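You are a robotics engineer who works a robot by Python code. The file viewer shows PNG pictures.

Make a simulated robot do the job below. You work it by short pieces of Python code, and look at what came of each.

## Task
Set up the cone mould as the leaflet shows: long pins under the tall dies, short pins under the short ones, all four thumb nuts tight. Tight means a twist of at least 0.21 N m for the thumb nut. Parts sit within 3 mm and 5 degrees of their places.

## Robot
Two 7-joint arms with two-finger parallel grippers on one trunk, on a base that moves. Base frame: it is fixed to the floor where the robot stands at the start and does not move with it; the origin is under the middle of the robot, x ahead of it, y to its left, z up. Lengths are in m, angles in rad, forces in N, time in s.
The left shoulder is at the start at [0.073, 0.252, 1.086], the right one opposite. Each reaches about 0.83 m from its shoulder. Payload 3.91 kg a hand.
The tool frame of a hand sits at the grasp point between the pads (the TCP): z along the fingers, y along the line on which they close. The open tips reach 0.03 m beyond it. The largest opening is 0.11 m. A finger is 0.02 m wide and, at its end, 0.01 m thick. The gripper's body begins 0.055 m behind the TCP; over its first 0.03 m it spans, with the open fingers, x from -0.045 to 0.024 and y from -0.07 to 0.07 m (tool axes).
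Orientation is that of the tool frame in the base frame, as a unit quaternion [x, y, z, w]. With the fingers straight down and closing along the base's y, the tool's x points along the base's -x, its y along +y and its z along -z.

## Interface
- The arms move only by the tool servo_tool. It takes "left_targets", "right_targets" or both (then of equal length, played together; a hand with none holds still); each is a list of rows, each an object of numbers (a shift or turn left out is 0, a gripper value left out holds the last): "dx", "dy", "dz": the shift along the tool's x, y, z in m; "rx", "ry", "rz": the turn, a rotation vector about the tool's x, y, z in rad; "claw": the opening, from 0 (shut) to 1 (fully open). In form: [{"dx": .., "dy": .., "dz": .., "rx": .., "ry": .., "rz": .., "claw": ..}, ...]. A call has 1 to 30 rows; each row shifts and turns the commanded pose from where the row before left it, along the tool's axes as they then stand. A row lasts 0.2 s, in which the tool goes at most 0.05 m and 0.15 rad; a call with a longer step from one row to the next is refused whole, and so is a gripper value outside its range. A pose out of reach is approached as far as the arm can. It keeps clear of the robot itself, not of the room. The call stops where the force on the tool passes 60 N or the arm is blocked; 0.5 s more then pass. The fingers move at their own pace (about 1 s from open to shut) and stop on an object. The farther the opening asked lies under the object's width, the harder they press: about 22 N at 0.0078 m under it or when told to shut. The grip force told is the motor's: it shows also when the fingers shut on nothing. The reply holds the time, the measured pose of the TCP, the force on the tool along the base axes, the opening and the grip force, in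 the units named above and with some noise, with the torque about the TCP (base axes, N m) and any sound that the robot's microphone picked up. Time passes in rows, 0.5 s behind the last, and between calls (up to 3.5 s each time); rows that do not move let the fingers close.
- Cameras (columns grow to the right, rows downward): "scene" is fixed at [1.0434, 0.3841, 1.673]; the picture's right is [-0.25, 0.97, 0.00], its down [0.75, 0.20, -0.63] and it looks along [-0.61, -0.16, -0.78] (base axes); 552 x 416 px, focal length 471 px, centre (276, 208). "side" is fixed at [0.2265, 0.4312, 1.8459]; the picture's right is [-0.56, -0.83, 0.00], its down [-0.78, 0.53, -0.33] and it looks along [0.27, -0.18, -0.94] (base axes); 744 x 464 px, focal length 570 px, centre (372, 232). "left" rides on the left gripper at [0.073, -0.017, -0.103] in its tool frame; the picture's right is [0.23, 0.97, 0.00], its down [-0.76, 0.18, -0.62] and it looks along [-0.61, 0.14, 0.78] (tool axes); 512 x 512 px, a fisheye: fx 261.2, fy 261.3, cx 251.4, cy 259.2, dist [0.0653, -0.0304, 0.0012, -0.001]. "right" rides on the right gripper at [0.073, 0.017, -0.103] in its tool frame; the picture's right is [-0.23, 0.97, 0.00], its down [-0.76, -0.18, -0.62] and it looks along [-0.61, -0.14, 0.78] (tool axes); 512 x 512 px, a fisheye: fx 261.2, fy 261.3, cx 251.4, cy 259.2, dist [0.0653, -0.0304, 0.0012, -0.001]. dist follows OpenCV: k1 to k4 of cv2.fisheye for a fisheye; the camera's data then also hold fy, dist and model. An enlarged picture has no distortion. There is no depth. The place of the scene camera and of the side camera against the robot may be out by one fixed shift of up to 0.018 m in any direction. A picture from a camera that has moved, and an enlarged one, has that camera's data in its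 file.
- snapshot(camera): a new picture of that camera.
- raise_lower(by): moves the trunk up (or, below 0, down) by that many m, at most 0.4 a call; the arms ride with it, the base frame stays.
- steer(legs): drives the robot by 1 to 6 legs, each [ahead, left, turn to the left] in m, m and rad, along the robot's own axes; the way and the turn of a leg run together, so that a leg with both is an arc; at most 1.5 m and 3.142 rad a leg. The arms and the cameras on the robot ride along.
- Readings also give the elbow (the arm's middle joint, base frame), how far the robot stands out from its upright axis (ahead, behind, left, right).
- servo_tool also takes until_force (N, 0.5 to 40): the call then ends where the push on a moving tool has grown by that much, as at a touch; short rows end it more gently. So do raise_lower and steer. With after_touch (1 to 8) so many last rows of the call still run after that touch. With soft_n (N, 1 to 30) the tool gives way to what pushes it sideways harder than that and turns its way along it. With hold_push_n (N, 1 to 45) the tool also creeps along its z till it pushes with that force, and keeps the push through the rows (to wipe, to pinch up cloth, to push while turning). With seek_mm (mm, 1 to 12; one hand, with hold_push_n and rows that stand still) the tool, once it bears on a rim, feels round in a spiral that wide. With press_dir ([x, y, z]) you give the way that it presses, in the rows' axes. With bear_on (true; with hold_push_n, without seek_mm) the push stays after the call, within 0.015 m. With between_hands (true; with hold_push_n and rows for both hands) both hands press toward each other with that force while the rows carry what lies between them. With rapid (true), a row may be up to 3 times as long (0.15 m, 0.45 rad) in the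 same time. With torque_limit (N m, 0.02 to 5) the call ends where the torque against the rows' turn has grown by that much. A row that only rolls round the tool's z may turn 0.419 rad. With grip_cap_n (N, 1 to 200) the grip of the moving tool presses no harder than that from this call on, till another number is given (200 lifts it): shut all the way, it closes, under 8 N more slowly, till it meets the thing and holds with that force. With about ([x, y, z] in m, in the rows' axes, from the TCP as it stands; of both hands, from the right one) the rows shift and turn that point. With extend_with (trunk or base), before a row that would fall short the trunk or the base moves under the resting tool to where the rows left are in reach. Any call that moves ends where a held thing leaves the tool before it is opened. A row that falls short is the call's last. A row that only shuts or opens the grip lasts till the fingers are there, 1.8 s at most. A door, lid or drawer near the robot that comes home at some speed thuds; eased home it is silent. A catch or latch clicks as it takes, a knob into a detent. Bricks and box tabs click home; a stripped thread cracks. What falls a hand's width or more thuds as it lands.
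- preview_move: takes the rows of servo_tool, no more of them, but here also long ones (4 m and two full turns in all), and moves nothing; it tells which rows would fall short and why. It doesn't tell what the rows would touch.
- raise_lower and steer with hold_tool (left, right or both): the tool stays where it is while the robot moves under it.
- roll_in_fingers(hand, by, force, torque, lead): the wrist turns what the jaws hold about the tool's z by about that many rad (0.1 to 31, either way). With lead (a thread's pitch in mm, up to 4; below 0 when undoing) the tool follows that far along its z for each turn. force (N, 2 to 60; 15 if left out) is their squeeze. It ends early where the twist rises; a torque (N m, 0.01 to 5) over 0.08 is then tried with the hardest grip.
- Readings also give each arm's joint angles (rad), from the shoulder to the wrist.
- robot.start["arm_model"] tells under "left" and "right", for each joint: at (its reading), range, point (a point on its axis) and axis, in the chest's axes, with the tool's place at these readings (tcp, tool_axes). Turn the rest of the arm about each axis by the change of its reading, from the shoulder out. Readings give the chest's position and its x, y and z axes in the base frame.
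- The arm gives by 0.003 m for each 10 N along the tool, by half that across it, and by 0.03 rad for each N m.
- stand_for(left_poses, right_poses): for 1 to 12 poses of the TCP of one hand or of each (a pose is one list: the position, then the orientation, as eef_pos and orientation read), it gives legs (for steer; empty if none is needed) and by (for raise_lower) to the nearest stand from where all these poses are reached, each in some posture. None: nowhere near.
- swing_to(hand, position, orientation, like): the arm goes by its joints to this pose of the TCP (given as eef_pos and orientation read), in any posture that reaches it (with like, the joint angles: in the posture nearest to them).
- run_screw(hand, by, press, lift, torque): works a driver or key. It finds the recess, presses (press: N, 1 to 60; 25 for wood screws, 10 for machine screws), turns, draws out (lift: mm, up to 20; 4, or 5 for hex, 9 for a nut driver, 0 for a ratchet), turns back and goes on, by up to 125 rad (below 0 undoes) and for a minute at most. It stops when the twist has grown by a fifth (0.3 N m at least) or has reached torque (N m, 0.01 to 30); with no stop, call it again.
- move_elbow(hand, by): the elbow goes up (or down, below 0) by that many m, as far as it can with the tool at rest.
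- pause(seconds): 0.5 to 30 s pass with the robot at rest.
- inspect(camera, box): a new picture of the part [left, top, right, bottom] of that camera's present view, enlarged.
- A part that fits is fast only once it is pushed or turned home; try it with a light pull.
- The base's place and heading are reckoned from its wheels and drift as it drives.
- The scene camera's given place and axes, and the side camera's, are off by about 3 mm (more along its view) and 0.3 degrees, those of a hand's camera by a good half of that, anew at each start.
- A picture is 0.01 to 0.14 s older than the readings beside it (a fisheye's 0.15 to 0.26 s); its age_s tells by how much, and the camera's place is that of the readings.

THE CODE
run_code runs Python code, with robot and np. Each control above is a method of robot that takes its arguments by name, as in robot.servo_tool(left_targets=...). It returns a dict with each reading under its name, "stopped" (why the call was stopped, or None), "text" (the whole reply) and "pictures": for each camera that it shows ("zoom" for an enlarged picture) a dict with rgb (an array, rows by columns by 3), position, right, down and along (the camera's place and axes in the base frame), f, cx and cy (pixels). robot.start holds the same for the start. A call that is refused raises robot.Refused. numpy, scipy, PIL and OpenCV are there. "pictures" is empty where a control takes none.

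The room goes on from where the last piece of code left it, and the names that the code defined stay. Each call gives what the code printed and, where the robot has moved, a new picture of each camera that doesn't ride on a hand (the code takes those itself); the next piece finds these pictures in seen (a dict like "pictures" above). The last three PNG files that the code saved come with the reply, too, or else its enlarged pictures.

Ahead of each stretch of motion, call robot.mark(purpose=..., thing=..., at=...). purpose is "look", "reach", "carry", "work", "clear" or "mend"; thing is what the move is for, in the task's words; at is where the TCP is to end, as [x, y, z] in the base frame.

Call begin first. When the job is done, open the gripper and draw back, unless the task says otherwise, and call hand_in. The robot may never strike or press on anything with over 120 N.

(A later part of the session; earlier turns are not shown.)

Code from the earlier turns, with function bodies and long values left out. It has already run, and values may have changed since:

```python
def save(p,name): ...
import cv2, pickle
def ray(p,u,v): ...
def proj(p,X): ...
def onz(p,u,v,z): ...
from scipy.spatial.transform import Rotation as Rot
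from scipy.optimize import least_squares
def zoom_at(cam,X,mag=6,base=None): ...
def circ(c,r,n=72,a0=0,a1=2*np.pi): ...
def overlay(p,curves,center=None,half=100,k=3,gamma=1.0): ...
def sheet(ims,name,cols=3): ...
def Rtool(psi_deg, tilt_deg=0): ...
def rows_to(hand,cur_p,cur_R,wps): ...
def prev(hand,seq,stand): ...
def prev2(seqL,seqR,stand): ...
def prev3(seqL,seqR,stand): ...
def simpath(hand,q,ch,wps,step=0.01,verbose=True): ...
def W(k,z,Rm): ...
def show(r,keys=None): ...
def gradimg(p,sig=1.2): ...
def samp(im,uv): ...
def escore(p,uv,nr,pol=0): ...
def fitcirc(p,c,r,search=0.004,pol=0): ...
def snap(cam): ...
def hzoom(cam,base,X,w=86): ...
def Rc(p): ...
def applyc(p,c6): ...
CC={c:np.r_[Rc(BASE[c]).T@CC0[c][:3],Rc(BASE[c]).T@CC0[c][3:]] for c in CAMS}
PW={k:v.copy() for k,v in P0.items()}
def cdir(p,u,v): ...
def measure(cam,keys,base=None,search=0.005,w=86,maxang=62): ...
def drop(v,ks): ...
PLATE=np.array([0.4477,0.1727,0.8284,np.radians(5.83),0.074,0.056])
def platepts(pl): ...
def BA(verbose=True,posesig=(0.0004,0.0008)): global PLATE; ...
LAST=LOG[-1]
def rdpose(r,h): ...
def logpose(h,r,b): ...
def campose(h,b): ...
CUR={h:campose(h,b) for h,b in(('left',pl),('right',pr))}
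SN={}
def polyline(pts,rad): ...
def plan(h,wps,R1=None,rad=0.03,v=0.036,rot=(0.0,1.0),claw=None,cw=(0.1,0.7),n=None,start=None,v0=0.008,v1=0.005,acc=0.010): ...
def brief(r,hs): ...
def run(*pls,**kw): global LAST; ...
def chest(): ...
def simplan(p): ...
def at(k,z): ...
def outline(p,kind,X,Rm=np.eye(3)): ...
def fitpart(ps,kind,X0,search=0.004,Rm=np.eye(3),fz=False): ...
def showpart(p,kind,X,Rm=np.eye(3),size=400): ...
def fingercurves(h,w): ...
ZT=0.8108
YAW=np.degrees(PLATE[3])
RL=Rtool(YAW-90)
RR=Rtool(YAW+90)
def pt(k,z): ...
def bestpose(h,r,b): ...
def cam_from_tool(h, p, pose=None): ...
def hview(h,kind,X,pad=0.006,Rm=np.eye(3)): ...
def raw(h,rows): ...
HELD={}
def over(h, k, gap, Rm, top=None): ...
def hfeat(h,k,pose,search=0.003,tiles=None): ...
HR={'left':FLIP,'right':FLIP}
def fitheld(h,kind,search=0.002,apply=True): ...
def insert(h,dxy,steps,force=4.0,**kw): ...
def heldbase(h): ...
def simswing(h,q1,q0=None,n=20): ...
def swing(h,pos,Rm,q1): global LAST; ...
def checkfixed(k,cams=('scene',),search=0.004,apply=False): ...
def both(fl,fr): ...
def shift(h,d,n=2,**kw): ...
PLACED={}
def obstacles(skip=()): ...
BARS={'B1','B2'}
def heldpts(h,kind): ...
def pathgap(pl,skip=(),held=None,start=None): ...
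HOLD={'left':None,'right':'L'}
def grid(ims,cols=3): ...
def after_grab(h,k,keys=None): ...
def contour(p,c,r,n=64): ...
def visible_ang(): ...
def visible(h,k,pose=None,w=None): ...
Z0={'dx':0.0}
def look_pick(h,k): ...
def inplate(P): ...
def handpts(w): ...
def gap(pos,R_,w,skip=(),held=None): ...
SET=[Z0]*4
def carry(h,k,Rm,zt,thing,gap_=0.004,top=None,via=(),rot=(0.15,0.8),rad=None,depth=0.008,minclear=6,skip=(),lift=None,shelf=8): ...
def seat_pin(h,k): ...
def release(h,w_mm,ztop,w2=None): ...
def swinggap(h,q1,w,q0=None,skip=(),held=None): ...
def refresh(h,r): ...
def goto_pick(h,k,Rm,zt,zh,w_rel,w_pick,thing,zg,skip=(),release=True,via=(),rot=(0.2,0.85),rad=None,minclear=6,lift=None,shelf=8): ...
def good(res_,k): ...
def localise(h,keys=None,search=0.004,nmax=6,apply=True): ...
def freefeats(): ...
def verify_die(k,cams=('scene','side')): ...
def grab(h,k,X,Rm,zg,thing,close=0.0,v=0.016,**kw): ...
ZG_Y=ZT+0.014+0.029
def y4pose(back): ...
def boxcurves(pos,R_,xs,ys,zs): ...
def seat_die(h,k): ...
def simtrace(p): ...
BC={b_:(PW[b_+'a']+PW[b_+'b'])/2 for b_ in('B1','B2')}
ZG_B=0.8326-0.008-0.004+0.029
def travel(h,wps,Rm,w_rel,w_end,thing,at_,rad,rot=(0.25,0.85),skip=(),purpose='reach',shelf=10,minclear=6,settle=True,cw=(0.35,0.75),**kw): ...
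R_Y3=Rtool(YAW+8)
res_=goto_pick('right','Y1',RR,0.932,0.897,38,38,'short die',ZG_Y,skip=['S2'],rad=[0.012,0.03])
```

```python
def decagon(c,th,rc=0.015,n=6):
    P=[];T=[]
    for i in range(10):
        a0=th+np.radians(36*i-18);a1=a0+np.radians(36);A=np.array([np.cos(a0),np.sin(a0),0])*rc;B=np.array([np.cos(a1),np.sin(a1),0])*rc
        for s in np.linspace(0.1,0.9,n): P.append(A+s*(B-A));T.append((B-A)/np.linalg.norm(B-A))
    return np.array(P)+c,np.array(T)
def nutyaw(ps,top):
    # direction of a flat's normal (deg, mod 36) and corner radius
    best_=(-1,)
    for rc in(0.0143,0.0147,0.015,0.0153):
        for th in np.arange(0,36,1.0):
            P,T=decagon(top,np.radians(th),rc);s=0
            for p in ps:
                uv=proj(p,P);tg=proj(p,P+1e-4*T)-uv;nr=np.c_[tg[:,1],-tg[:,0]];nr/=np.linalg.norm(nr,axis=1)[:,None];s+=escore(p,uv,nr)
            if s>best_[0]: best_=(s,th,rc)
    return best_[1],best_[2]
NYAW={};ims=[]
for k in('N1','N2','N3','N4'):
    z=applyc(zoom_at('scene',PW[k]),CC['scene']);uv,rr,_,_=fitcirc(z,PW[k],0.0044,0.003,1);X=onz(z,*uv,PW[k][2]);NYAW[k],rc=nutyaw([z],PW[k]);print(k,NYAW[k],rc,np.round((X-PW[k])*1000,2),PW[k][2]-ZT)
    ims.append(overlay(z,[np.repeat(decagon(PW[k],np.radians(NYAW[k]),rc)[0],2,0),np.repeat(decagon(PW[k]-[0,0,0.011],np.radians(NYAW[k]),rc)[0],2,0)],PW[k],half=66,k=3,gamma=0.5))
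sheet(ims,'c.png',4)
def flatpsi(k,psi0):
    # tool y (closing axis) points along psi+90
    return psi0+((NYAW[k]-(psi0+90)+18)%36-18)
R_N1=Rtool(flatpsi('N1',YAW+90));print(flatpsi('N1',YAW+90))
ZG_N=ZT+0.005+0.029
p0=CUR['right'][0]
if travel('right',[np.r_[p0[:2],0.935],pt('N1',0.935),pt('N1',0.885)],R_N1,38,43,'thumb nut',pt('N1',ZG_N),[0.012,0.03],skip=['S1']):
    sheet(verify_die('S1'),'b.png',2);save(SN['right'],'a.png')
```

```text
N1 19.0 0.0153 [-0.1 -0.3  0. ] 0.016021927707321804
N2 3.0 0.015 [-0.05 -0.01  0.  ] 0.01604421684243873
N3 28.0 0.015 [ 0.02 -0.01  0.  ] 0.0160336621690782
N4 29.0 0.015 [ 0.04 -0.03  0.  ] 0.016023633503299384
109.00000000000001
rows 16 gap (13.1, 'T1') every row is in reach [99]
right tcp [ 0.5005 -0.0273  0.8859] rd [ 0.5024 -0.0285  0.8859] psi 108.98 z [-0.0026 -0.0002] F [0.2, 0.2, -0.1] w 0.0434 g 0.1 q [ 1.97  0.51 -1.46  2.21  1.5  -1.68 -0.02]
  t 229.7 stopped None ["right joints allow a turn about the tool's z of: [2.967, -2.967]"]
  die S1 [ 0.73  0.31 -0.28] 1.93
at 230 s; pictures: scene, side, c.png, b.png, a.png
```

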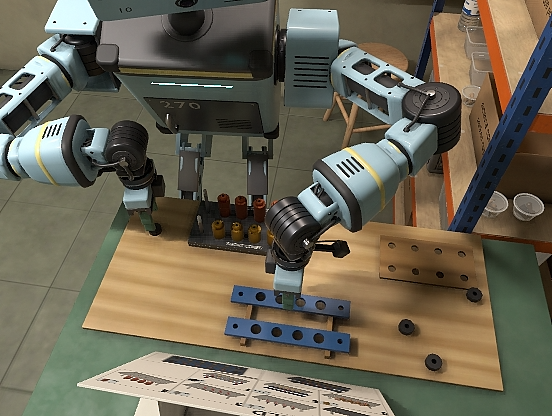

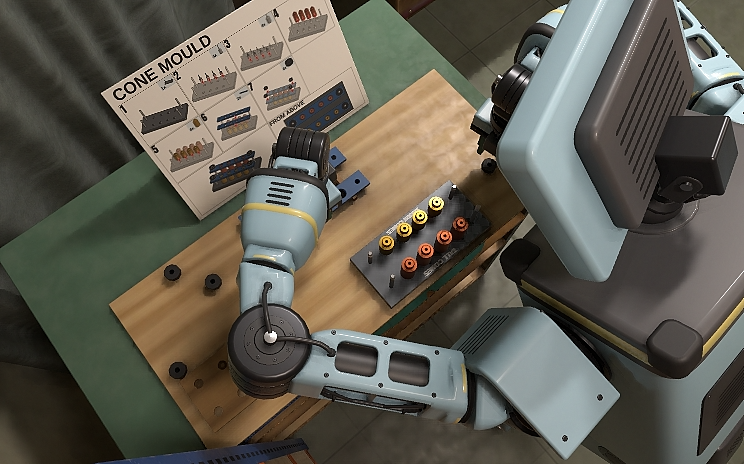

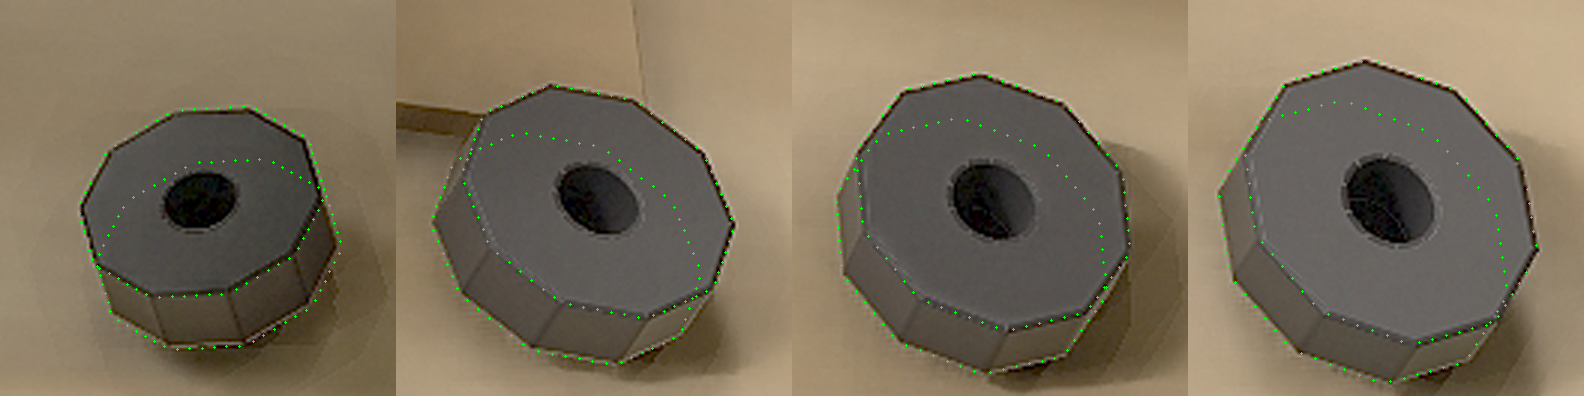

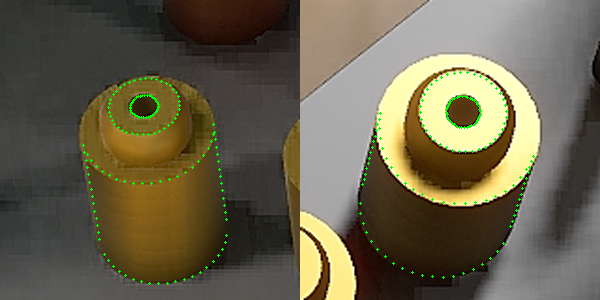

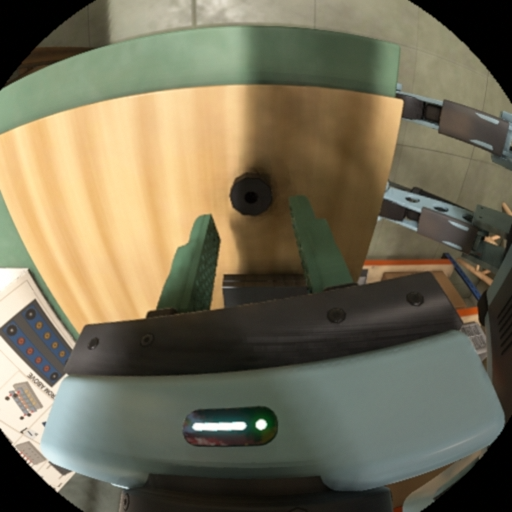

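```python
def grab_bar(b_):
    refresh('left',LAST);ims=localise('left',[k for k in freefeats() if k[:2]==b_])
    u_=PW[b_+'b']-PW[b_+'a'];Rm=Rtool(np.degrees(np.arctan2(-u_[0],u_[1]))-90);e=np.r_[BC[b_][:2],ZG_B];p0=CUR['left'][0]
    pl=plan('left',[np.r_[e[:2],p0[2]-0.012],e],Rm,rad=0.006,v=0.014,acc=0.005,v1=0.003)
    robot.mark(purpose='reach',thing='bar',at=list(e));run(raw('left',pl['rows']+[Z0,Z0,{'claw':0.0}]))
    HOLD['left']='B';BARS.discard(b_);pos,R_=CUR['left'];HELD['left']=R_.T@(BC[b_]-[0,0,0.008]-pos)
    HR['left']=R_.T@Rot.from_euler('z',np.arctan2(-u_[0],u_[1])).as_matrix()   # bar axes: x across, y along, z up
    return fitbar()
BH={'a':(-.1,.0051),'1':(-.06,.0104),'2':(-.02,.0104),'3':(.02,.0104),'4':(.06,.0104),'b':(.1,.0051)}
def fitbar(keys='1234b',search=0.002):
    h='left';pos,R_=CUR[h];b=cam_from_tool(h,SN[h]);D={};ims=[]
    def holes(x):
        Rb=R_@HR[h]@Rot.from_rotvec(x[3:]).as_matrix();c=pos+R_@(HELD[h]+x[:3]);return {k:c+Rb@[0,BH[k][0],0.008] for k in BH}
    H0=holes(np.zeros(6))
    for k in keys:
        X=H0[k];r_=BH[k][1];uv=proj(b,circ(X,r_,12))
        if uv.min()<6 or uv[:,1].max()>300: continue
        p=cam_from_tool(h,hzoom(h,b,X,int(max(100,np.ptp(uv,axis=0).max()*1.7))//2*2))
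        uv,rr,_,_=fitcirc(p,X,r_,search);D[k]=ray(p,*uv);Xf=onz(p,*uv,X[2]);half=int(np.ptp(proj(p,circ(Xf,r_)),axis=0).max()*0.8+8)
        o=cv2.resize(overlay(p,[circ(Xf,rr,64)],Xf,half=half,k=max(1,200/(2*half)),gamma=0.6),(200,200));cv2.putText(o,k,(2,14),0,0.5,(255,0,0),1);ims.append(o)
    def errs(x): H=holes(x);return np.array([np.cross(H[k]-o,d) for k,(o,d) in D.items()])
    s=least_squares(lambda x:np.r_[errs(x).ravel()/0.00015,x[:3]/[.002,.001,.001],x[3:]/[.02,.001,.02]],np.zeros(6),x_scale=1e-3,loss='soft_l1')
    HELD[h]=HELD[h]+s.x[:3];HR[h]=HR[h]@Rot.from_rotvec(s.x[3:]).as_matrix();Rb=R_@HR[h]
    print('  bar in tool',np.round(HELD[h]*1000,2),'change',np.round(s.x[:3]*1000,2),np.round(np.degrees(s.x[3:]),2),'world yaw %.2f pitch %.2f roll %.2f'%(np.degrees(np.arctan2(-Rb[0,1],Rb[1,1])),np.degrees(Rb[2,1]),np.degrees(Rb[2,0])),dict(zip(D,np.round(np.linalg.norm(errs(s.x),axis=1)*1000,2).tolist())))
    return ims
ims=grab_bar('B1');sheet([SN['left']['rgb'],grid(ims)],'a.png',2)
```

```text
loc left [0.56 0.3  0.13] [-0.3 -0.   0.9] {'B13': 0.02, 'B14': 0.14, 'B12': 0.03, 'B1b': 0.11, 'B11': 0.1} dropped []
left tcp [0.6007 0.3095 0.8499] rd [0.6016 0.3085 0.8505] psi -83.72 z [-0.001   0.0034] F [0.0, 0.9, 0.1] w 0.0358 g 22.3 q [-0.83  2.41  1.16  1.73  1.68 -1.28 -0.7 ]
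  elbow [0.3684, 0.491, 1.1258] clear [ 80.  65. 183. 367. 324.]
  t 231.8 stopped None ["left joints allow a turn about the tool's z of: [2.269, -3.665]"]
  bar in tool [ 0.16 -0.48 25.25] change [-0.33 -1.76 -0.07] [ 0.28 -0.   -0.  ] world yaw 6.26 pitch 0.28 roll 0.00 {'2': 1.75, '3': 1.8, '4': 1.8, 'b': 1.62}
at 232 s; pictures: scene, side, a.png
```

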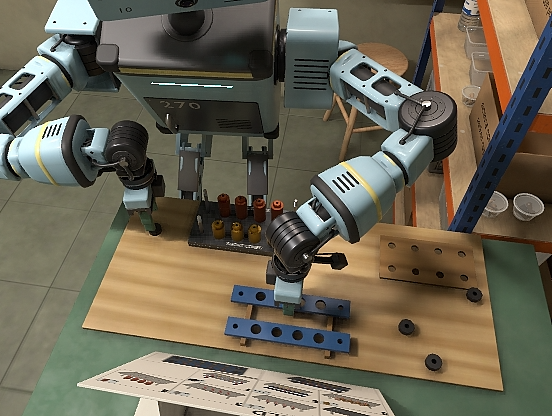

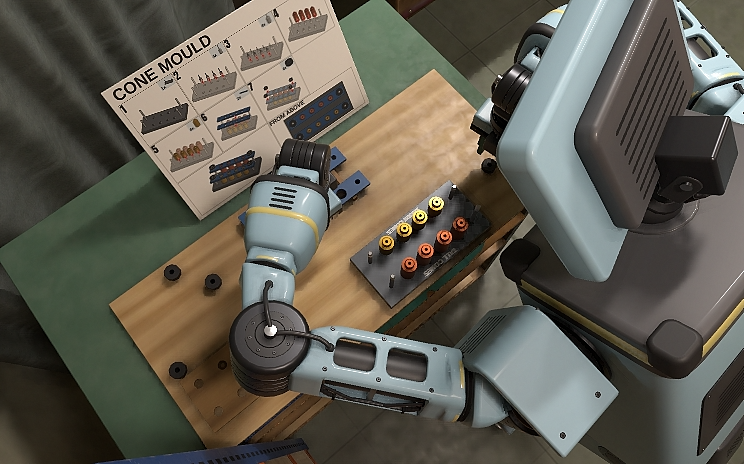

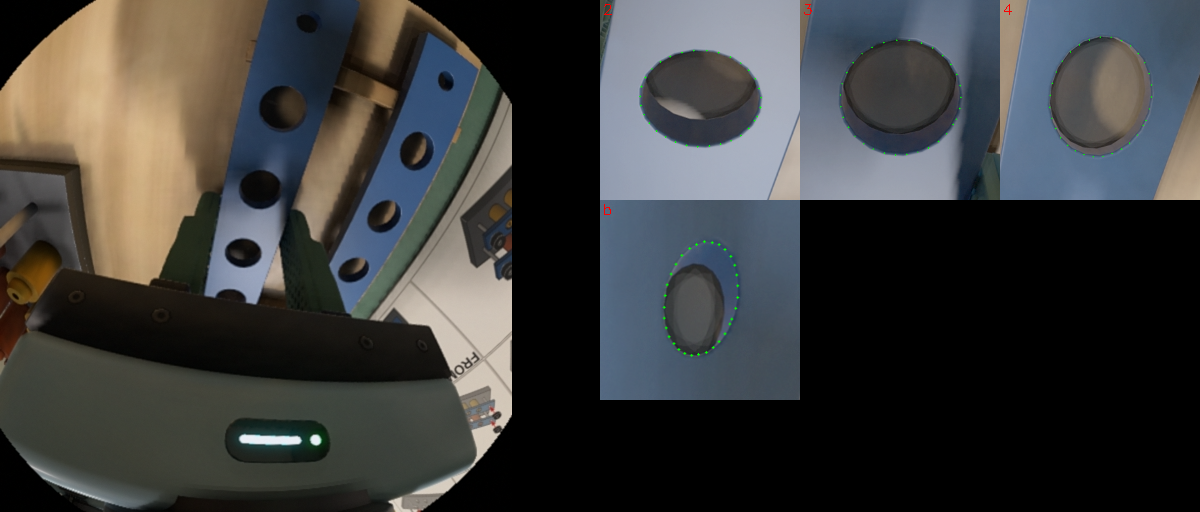

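```python
def fitbar(keys='1234b',search=0.002):
    h='left';pos,R_=CUR[h];b=cam_from_tool(h,SN[h]);D={};ims=[]
    def holes(x):
        Rb=R_@HR[h]@Rot.from_rotvec(x[3:]).as_matrix();c=pos+R_@(HELD[h]+x[:3]);return {k:c+Rb@[0,BH[k][0],0.008] for k in BH}
    H0=holes(np.zeros(6))
    for k in keys:
        X=H0[k];r_=BH[k][1];uv=proj(b,circ(X,r_,12))
        if uv.min()<6 or uv[:,1].max()>300: continue
        p=cam_from_tool(h,hzoom(h,b,X,int(max(100,np.ptp(uv,axis=0).max()*1.7))//2*2))
        uv,rr,_,_=fitcirc(p,X,r_,search);D[k]=ray(p,*uv);Xf=onz(p,*uv,X[2]);half=int(np.ptp(proj(p,circ(Xf,r_)),axis=0).max()*0.8+8)
        o=cv2.resize(overlay(p,[circ(Xf,rr,64)],Xf,half=half,k=max(1,200/(2*half)),gamma=0.6),(200,200));cv2.putText(o,k,(2,14),0,0.5,(255,0,0),1);ims.append(o)
    def errs(x): H=holes(x);return np.array([np.cross(H[k]-o,d) for k,(o,d) in D.items()])
    s=least_squares(lambda x:np.r_[errs(x).ravel()/0.00015,x[:3]/[.002,.001,.001],x[3:]/[.02,.001,.02]],np.zeros(6),x_scale=1e-3,loss='soft_l1');er=np.linalg.norm(errs(s.x),axis=1)
    HELD[h]=HELD[h]+s.x[:3];HR[h]=HR[h]@Rot.from_rotvec(s.x[3:]).as_matrix();Rb=R_@HR[h]
    print('  bar in tool',np.round(HELD[h]*1000,2),'change',np.round(s.x[:3]*1000,2),np.round(np.degrees(s.x[3:]),2),'world yaw %.2f pitch %.2f roll %.2f'%(np.degrees(np.arctan2(-Rb[0,1],Rb[1,1])),np.degrees(Rb[2,1]),np.degrees(Rb[2,0])),dict(zip(D,np.round(er*1000,2).tolist())))
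    return ims
RPL=Rot.from_euler('z',PLATE[3]).as_matrix()
def barends():
    pos,R_=CUR['left'];Rb=R_@HR['left'];c=pos+R_@HELD['left'];return c+Rb@[0,-.1,0],c+Rb@[0,.1,0]
def barrel(row):
    a,b=barends();ra,rb=a-PW['st%s0'%row],b-PW['st%s5'%row];print('  ends rel stud tops',np.round(ra*1000,2),np.round(rb*1000,2));return ra,rb
def barpts():
    return HELD['left']+np.array([[x,y,0] for x in(-.018,0,.018) for y in np.linspace(-.118,.118,25)])@HR['left'].T
def barview(row,name):
    a,b=barends();Rb=CUR['left'][1]@HR['left'];ims=[]
    for c,X in(('scene',a),('scene',b),('side',a)):
        z=applyc(zoom_at(c,X),CC[c]);ims.append(overlay(z,[circ(X+[0,0,.008],0.0051,48)],X,half=80,k=2.5,gamma=0.7))
    sheet(ims,name,3)
def carry_bar(row,zt,gap_=0.005):
    Rm=RPL@HR['left'].T;c=(PW['st%s0'%row]+PW['st%s5'%row])/2;e=c+[0,0,gap_]-Rm@HELD['left'];p0=CUR['left'][0]
    pl=plan('left',[np.r_[p0[:2],zt],np.r_[e[:2],zt],e],Rm,rad=[0.04,0.008],v=0.028,acc=0.008,v1=0.003,rot=(0.2,0.8))
    g=pathgap(pl,held=barpts());pl['rows']+=SET;cm=simplan(pl)[1];t=robot.preview_move(left_targets=pl['rows'])['text'];print(len(pl['rows']),g,cm,t)
    if 'every row' not in t or g[0]<4 or cm.min()<10: print('NOT RUN');return False
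    robot.mark(purpose='carry',thing='bar',at=list(e-[0,0,gap_+0.022]));run(pl);return True
if carry_bar('S',0.925):
    ims=localise('left');ims+=fitbar();barrel('S');sheet([SN['left']['rgb'],grid(ims,5)],'a.png',2);barview('S','b.png')
```

```text
17 (5.0, 'stS0') [ 74.  59. 179. 367. 323.] every row is in reach
left tcp [0.4768 0.1792 0.9152] rd [0.4788 0.1788 0.9161] psi -83.62 z [-0.0052 -0.0051] F [-0.3, -0.4, -1.5] w 0.0358 g 21.8 q [-0.66  2.52  1.24  2.22  1.76 -1.31 -0.13]
  elbow [0.3806, 0.463, 1.1777] clear [112.  97. 232. 416. 370.]
  t 235.3 stopped None ["left joints allow a turn about the tool's z of: [2.793, -3.142]"]
  loc left [0.31 0.36 0.37] [ 0.3 -0.9 -0.6] {'ET3': 0.05, 'ET4': 0.07, 'ET2': 0.1, 'B2a': 0.04, 'B21': 0.1} dropped []
  bar in tool [ 0.23 -0.48 25.09] change [ 0.07 -0.   -0.17] [-0.03 -0.   -0.09] world yaw 6.24 pitch -0.20 roll -0.24 {'2': 0.02, '3': 0.03, '4': 0.1, 'b': 0.06}
  ends rel stud tops [0.89 0.94 6.33] [1.31 0.98 5.64]
at 235 s; pictures: scene, side, a.png, b.png
```

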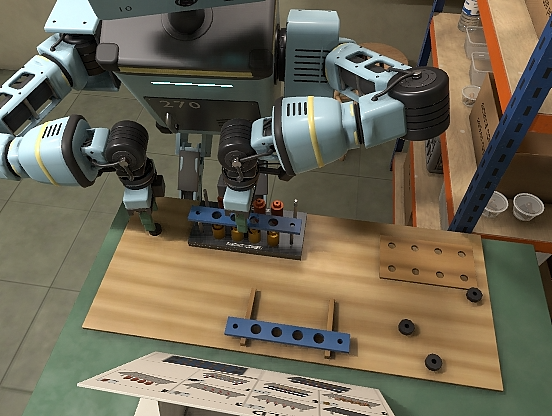

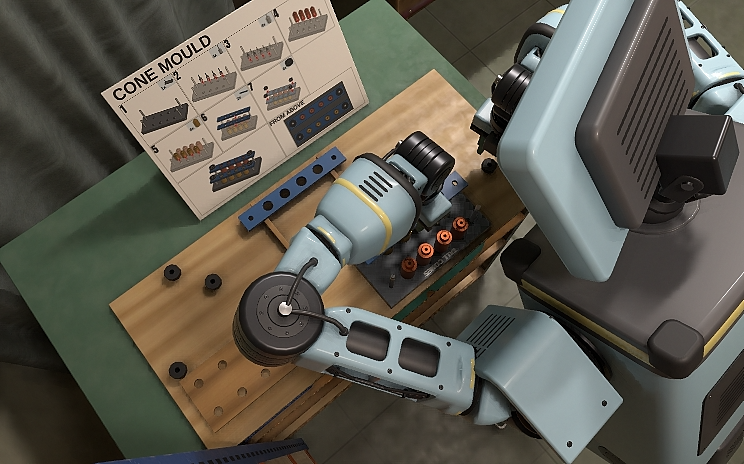

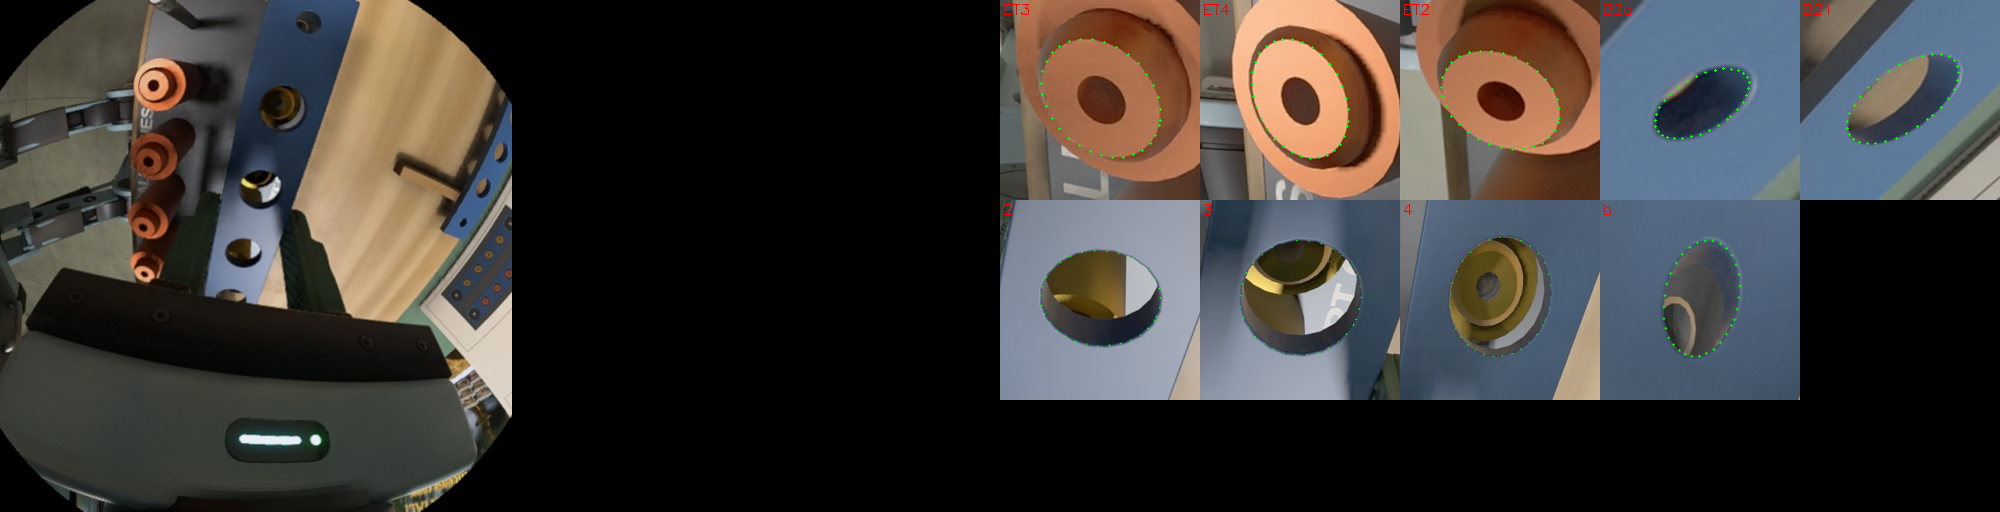

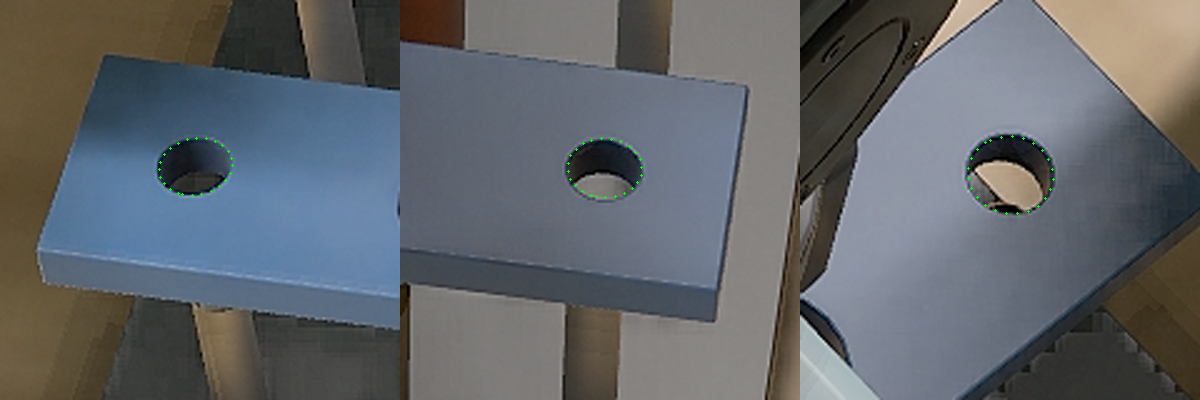

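```python
def lower_bar(row,force=6):
    ra,rb=barrel(row);pos,R_=CUR['left'];Rm=RPL@HR['left'].T;m=(ra+rb)/2
    steps=[0.0005]+[0.002]*int((m[2]-0.001)/0.002)+[0.0013]*4+[0.0025]*4+[0.0015]*8
    rows=rows_to('left',pos,R_,[(pos-[m[0],m[1],z],Rm) for z in np.cumsum(steps)])
    run(raw('left',rows),until_force=force)
    ims=localise('left');ims+=fitbar();ra,rb=barrel(row);barview(row,'b.png');sheet([SN['left']['rgb']],'a.png',1);return ra,rb
robot.mark(purpose='carry',thing='bar',at=[0.4756,0.178,0.888])
ra,rb=lower_bar('S')
```

```text
ends rel stud tops [0.89 0.94 6.33] [1.31 0.98 5.64]
left tcp [0.4762 0.178  0.888 ] rd [0.4787 0.177  0.8876] psi -83.58 z [ 0.0044 -0.0012] F [0.3, -0.9, 0.8] w 0.0358 g 22.0 q [-0.72  2.53  1.21  2.23  1.66 -1.27 -0.09]
  elbow [0.3902, 0.46, 1.1648] clear [117. 102. 236. 418. 372.]
  t 239.7 stopped stopped in row 19 (left hand): the force on the tool changed by as much as was asked; the commanded pose now lies on the row's line, as far along as the tool got ["left joints allow a turn about the tool's z of: [2.793, -2.967]", "stopped in row 19 (left hand): the force on the tool changed by as much as was asked; the commanded pose now lies on the row's line, as far along as the tool got"]
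  loc left [ 0.25  0.39 -0.33] [-0.  -0.5  0. ] {'ES3': 0.08, 'ES4': 0.16, 'ES2': 0.07, 'ET3': 0.06, 'ET4': 0.06, 'B2a': 0.08} dropped []
  bar in tool [ 0.3  -0.49 25.1 ] change [ 0.07 -0.01  0.02] [-0.   -0.    0.07] world yaw 6.37 pitch -0.05 roll 0.30 {'2': 0.06, '3': 0.04, '4': 0.12, 'b': 0.09}
  ends rel stud tops [  0.67  -0.05 -21.88] [  0.62  -0.05 -22.07]
at 240 s; pictures: scene, side, b.png, a.png
```

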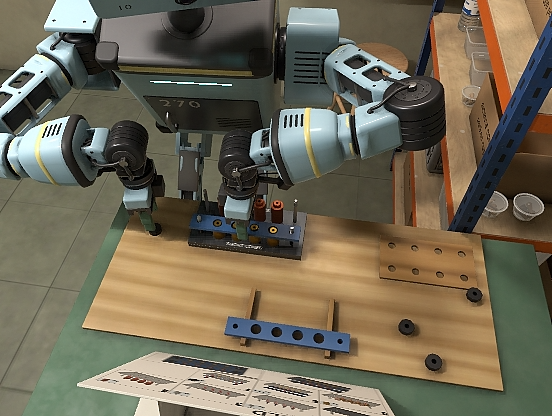

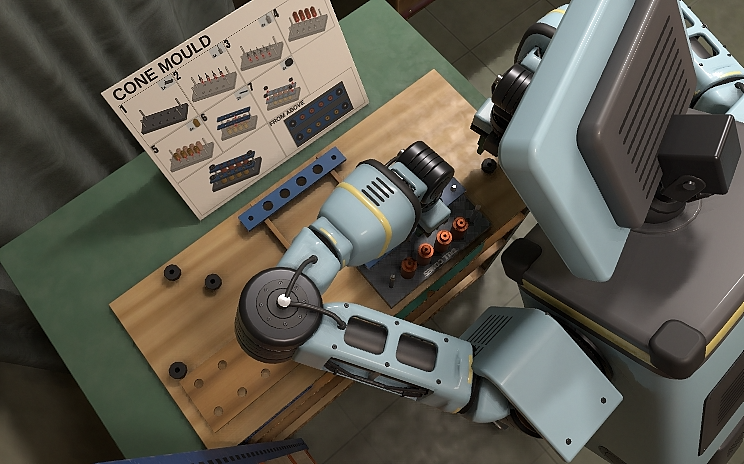

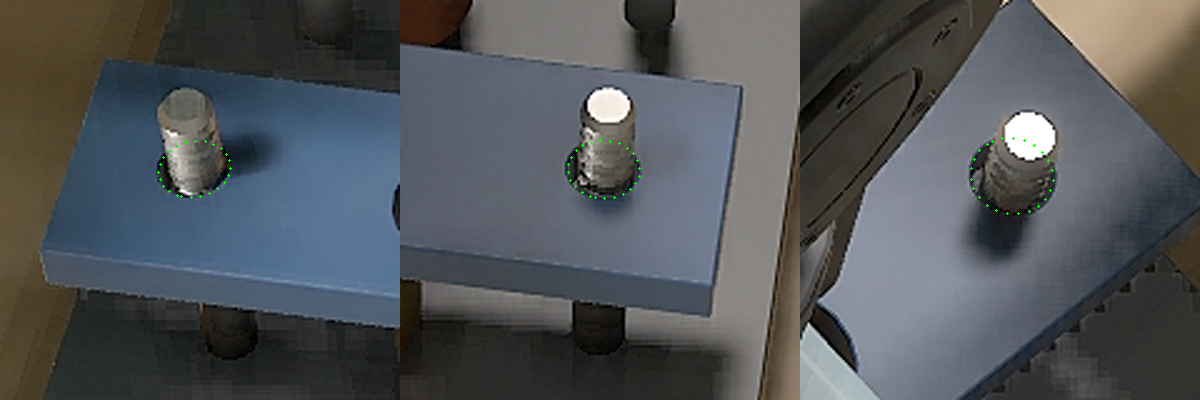

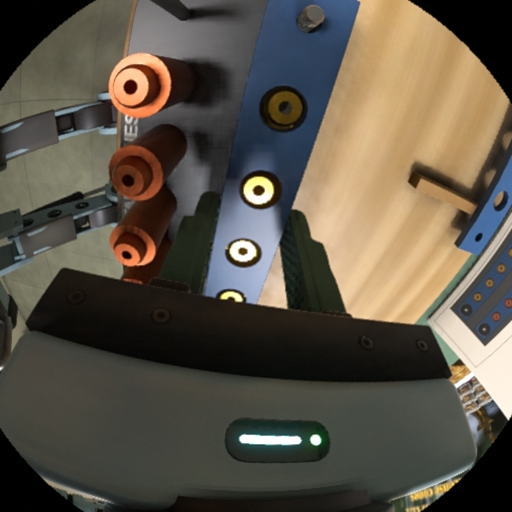

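```python
def addbar(row):
    a,b=PW['st%s0'%row],PW['st%s5'%row];top=a[2]-0.0138
    for i,s in enumerate(np.linspace(0,1,41)): c=a+s*(b-a);PLACED['bar%s%d'%(row,i)]=(*c[:2],0.0178,top)
addbar('S');HOLD['left']=None
skipS=[k for k in PLACED if k.startswith('barS')]+['S2','S3']
p0=CUR['left'][0]
if travel('left',[np.r_[p0[:2],0.925],np.r_[BC['B2'][:2],0.925],np.r_[BC['B2'][:2],0.885]],RL,46,50,'bar',np.r_[BC['B2'][:2],ZG_B],[0.010,0.03],skip=skipS):
    ims=localise('left',[k for k in freefeats() if k[:2]=='B2']);sheet([SN['left']['rgb'],grid(ims)],'a.png',2)
    print(gap(np.r_[BC['B2'][:2],ZG_B],RL,0.05,skip=['B2_%d'%i for i in range(14)]))
```

```text
rows 18 gap (11.5, 'T2') every row is in reach [ 94.  79. 206. 396. 349.]
left tcp [0.6687 0.321  0.8869] rd [0.6698 0.3204 0.8867] psi -83.70 z [ 0.003  -0.0025] F [0.1, 0.2, -0.2] w 0.0497 g 0.1 q [-0.83  2.55  1.21  1.4   1.78 -1.35 -0.9 ]
  elbow [0.4001, 0.4554, 1.138] clear [124. 109. 222. 407. 369.]
  t 243.6 stopped None ["left joints allow a turn about the tool's z of: [2.094, -3.84]"]
  loc left [ 0.45  0.27 -0.47] [-0.3 -0.   0.7] {'B23': 0.0, 'B24': 0.14, 'B22': 0.0, 'B2b': 0.08, 'B21': 0.11} dropped []
(32.2, 'leaflet')
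at 244 s; pictures: scene, side, a.png
```

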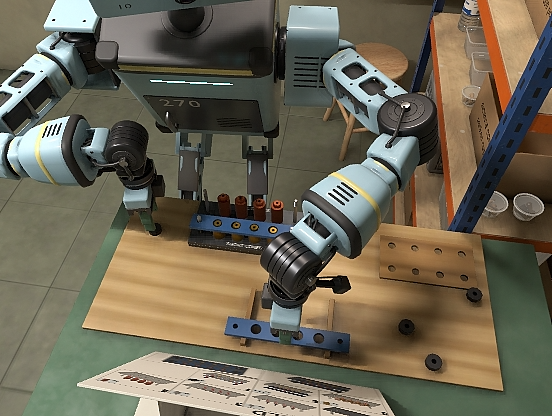

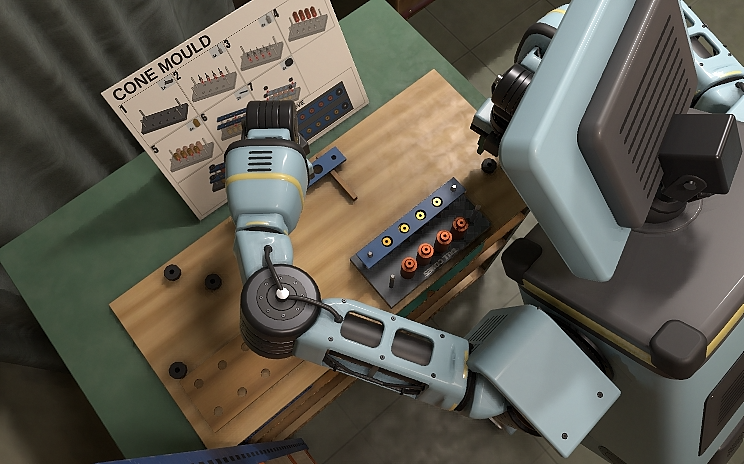

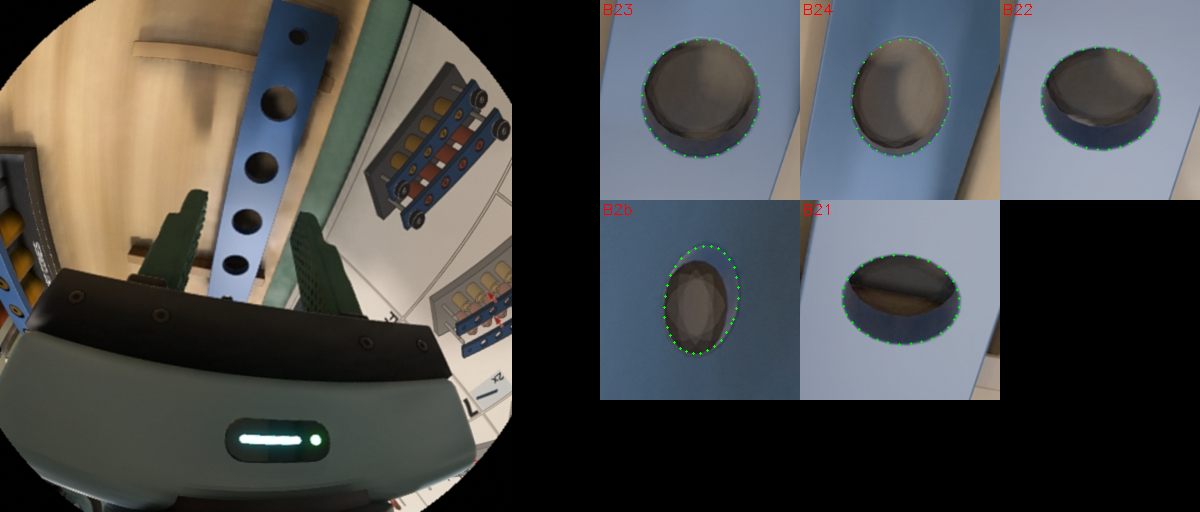

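```python
ims=grab_bar('B2')
if 0.033<LAST['left_gripper_width']<0.038 and carry_bar('T',0.944):
    ims=localise('left');ims+=fitbar();barrel('T');sheet([SN['left']['rgb'],grid(ims,4)],'a.png',2);barview('T','b.png')
```

```text
loc left [ 0.46  0.24 -0.51] [-0.3 -0.   0.6] {'B23': 0.01, 'B24': 0.15, 'B22': 0.01, 'B2b': 0.09, 'B21': 0.11} dropped []
left tcp [0.6704 0.3203 0.8483] rd [0.6725 0.3209 0.8487] psi -83.67 z [-0.0032  0.0047] F [-0.8, -0.1, -0.5] w 0.0359 g 22.3 q [-0.91  2.56  1.22  1.38  1.73 -1.32 -0.89]
  elbow [0.4067, 0.4543, 1.1103] clear [129. 114. 228. 411. 372.]
  t 246.1 stopped None ["left joints allow a turn about the tool's z of: [2.094, -3.84]"]
  bar in tool [ 0.42 -0.51 23.46] change [-0.03 -0.72 -0.26] [ 0.01 -0.   -0.01] world yaw 6.26 pitch 0.01 roll 0.00 {'2': 0.05, '3': 0.1, '4': 0.08, 'b': 0.03}
22 (5.0, 'stT0') [ 79.  64. 193. 385. 337.] every row is in reach
left tcp [0.415  0.1726 0.9311] rd [0.4171 0.1724 0.9315] psi -83.68 z [-0.0045  0.005 ] F [-0.2, -0.6, -1.5] w 0.0359 g 21.9 q [-0.62  2.49  1.31  2.43  1.79 -1.33  0.05]
  elbow [0.3723, 0.4688, 1.1908] clear [103.  88. 224. 407. 364.]
  t 250.6 stopped None ["left joints allow a turn about the tool's z of: [2.967, -2.967]"]
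  loc left [ 1.13  0.14 -0.42] [ 0.2  0.2 -0.4] {'ES3': 0.05, 'ES4': 0.24, 'stS5': 0.21} dropped []
  bar in tool [ 0.4  -0.54 23.46] change [-0.02 -0.04  0.01] [ 0.27 -0.   -0.03] world yaw 6.19 pitch 0.32 roll -0.08 {'2': 0.05, '3': 0.15, '4': 0.09, 'b': 0.01}
  ends rel stud tops [-0.63  1.17  3.97] [-0.06  1.23  5.08]
at 251 s; pictures: scene, side, a.png, b.png
```

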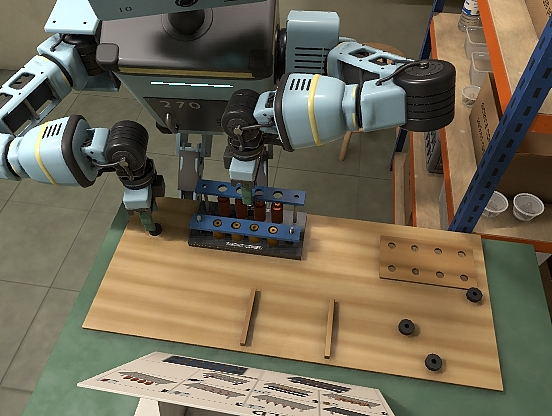

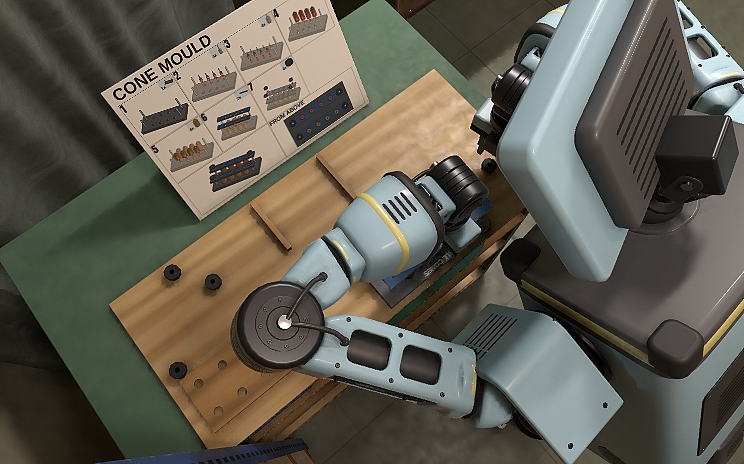

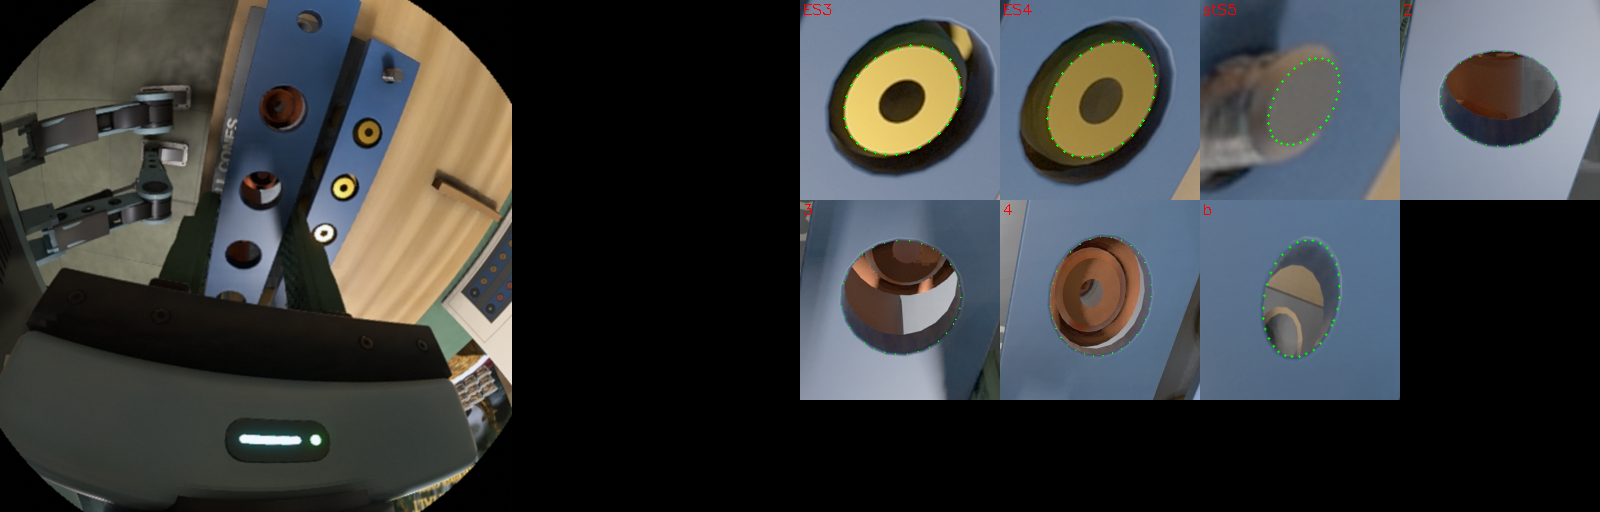

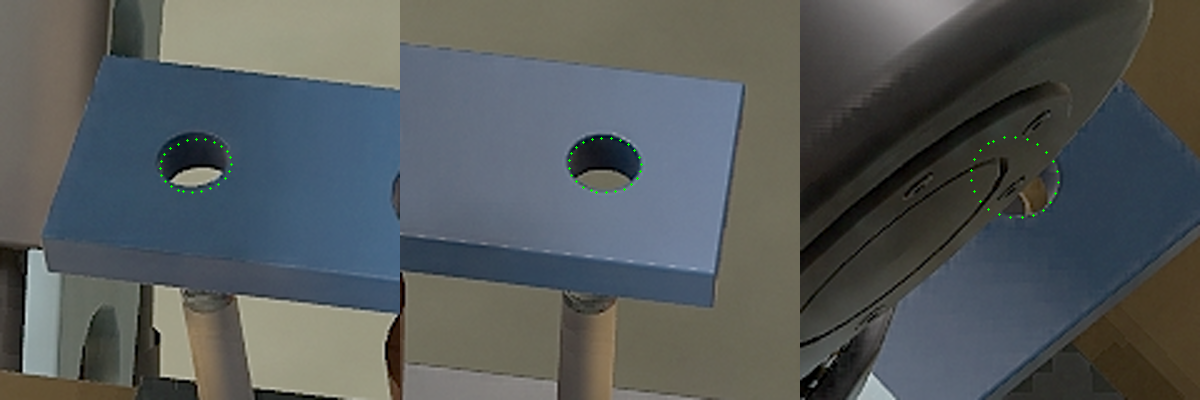

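```python
CUR['left']=(CUR['left'][0]+[-0.0005,0,0.0005],CUR['left'][1])
robot.mark(purpose='carry',thing='bar',at=[0.4158,0.172,0.904])
ra,rb=lower_bar('T')
```

```text
ends rel stud tops [-1.13  1.17  4.47] [-0.56  1.23  5.58]
left tcp [0.4169 0.1714 0.9179] rd [0.4187 0.1701 0.9176] psi -83.52 z [-0.0082 -0.005 ] F [-2.9, -2.0, -2.7] w 0.0359 g 21.8 q [-0.67  2.49  1.29  2.42  1.74 -1.32  0.06]
  elbow [0.3773, 0.4686, 1.1796] clear [103.  88. 224. 406. 364.]
  t 253.2 stopped stopped in row 11 (left hand): the force on the tool changed by as much as was asked; the commanded pose now lies on the row's line, as far along as the tool got ["left joints allow a turn about the tool's z of: [2.967, -2.967]", "stopped in row 11 (left hand): the force on the tool changed by as much as was asked; the commanded pose now lies on the row's line, as far along as the tool got"]
  loc left [ 0.86  0.28 -1.5 ] [ 0.1 -0.   0.1] {'ES3': 0.06, 'ES4': 0.18, 'stT5': 0.06, 'stS5': 0.16} dropped []
  bar in tool [ 0.21 -0.55 23.7 ] change [-0.19 -0.    0.23] [-3.14 -0.   -0.03] world yaw 6.37 pitch -3.36 roll -0.34 {'2': 0.01, '3': 0.05, '4': 0.12, 'b': 0.06}
  ends rel stud tops [ 1.24 -0.18 -4.04] [  1.24  -0.53 -15.79]
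at 253 s; pictures: scene, side, b.png, a.png
```

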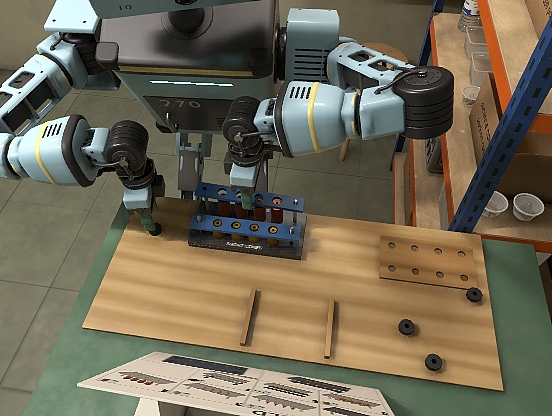

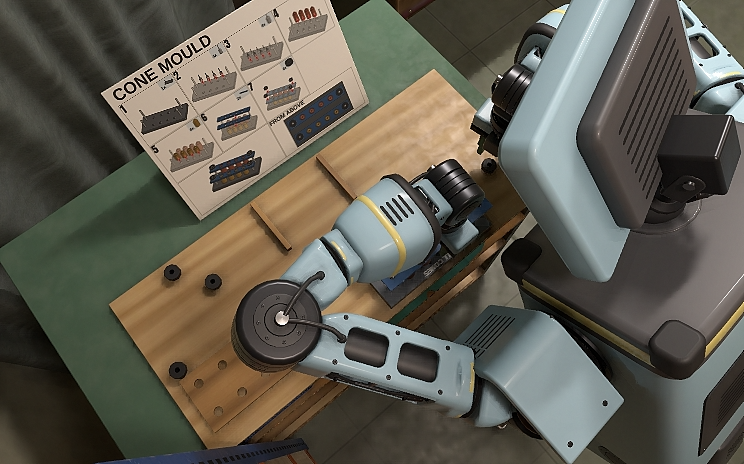

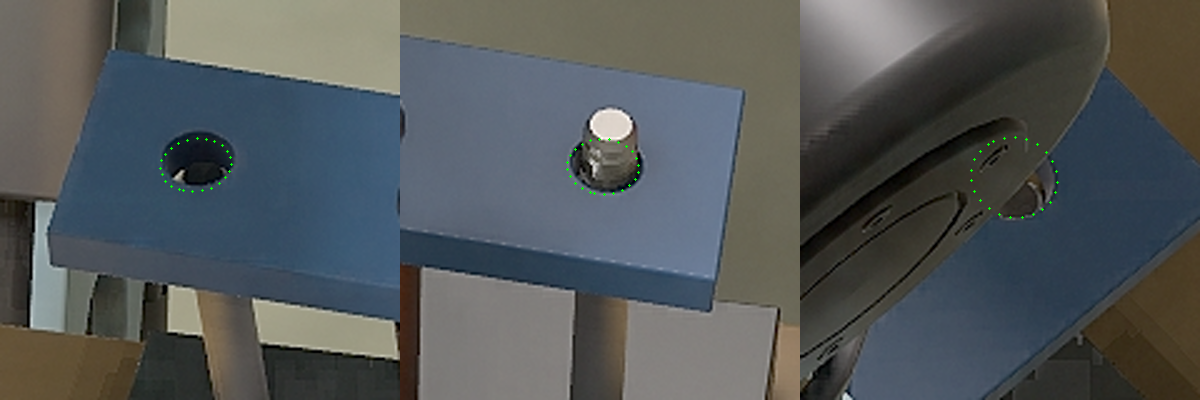

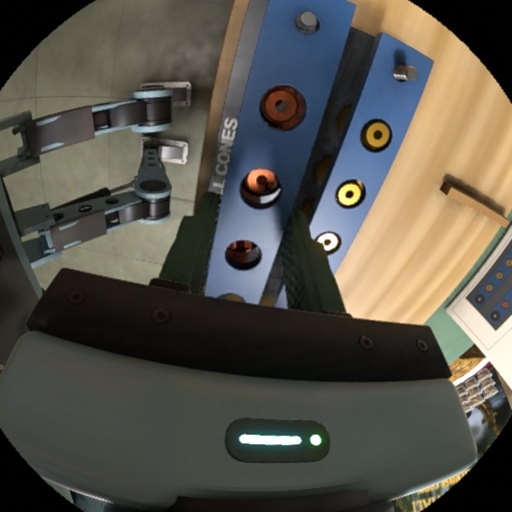

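```python
robot.mark(purpose='mend',thing='bar',at=[0.4158,0.172,0.904])
pos,R_=CUR['left'];c=pos+R_@HELD['left'];Rm=RPL@HR['left'].T;rv=Rot.from_matrix(Rm@R_.T).as_rotvec();print(np.degrees(rv))
c1=c+[-0.0011,0.0003,0];wp=[(c1-R_@HELD['left'],R_)]*2
for i in range(1,5):
    Ri=Rot.from_rotvec(rv*i/4).as_matrix()@R_;wp.append((c1-[0,0,0.001*i]-Ri@HELD['left'],Ri))
rows=rows_to('left',pos,R_,wp)+SET;print(robot.preview_move(left_targets=rows)['text'])
run(raw('left',rows),until_force=8)
HR['left']=HR['left'].copy()
ims=localise('left');ims+=fitbar(search=0.004);barrel('T');barview('T','b.png');save(SN['left'],'a.png')
```

```text
[ 3.3833  0.0343 -0.001 ]
every row is in reach
left tcp [0.4165 0.1698 0.9143] rd [0.4178 0.1702 0.9145] psi -83.41 z [-0.0036  0.0598] F [0.3, 0.6, -1.1] w 0.0359 g 21.8 q [-0.66  2.55  1.27  2.41  1.73 -1.35  0.1 ]
  elbow [0.3885, 0.4545, 1.1903] clear [121. 106. 241. 420. 372.]
  t 255.4 stopped None ["left joints allow a turn about the tool's z of: [3.142, -2.793]"]
  loc left [ 1.31 -0.21 -0.82] [ 0.2  0.3 -0.7] {'ES3': 0.04, 'ES4': 0.25, 'stT5': 0.03, 'stS5': 0.24} dropped []
  bar in tool [ 0.15 -0.54 23.76] change [-0.06  0.01  0.06] [-0.29  0.   -0.13] world yaw 6.26 pitch 0.01 roll 0.32 {'2': 0.06, '3': 0.07, '4': 0.05, 'b': 0.05}
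  ends rel stud tops [  1.23  -0.96 -12.86] [  1.55  -0.92 -12.82]
at 255 s; pictures: scene, side, b.png, a.png
```

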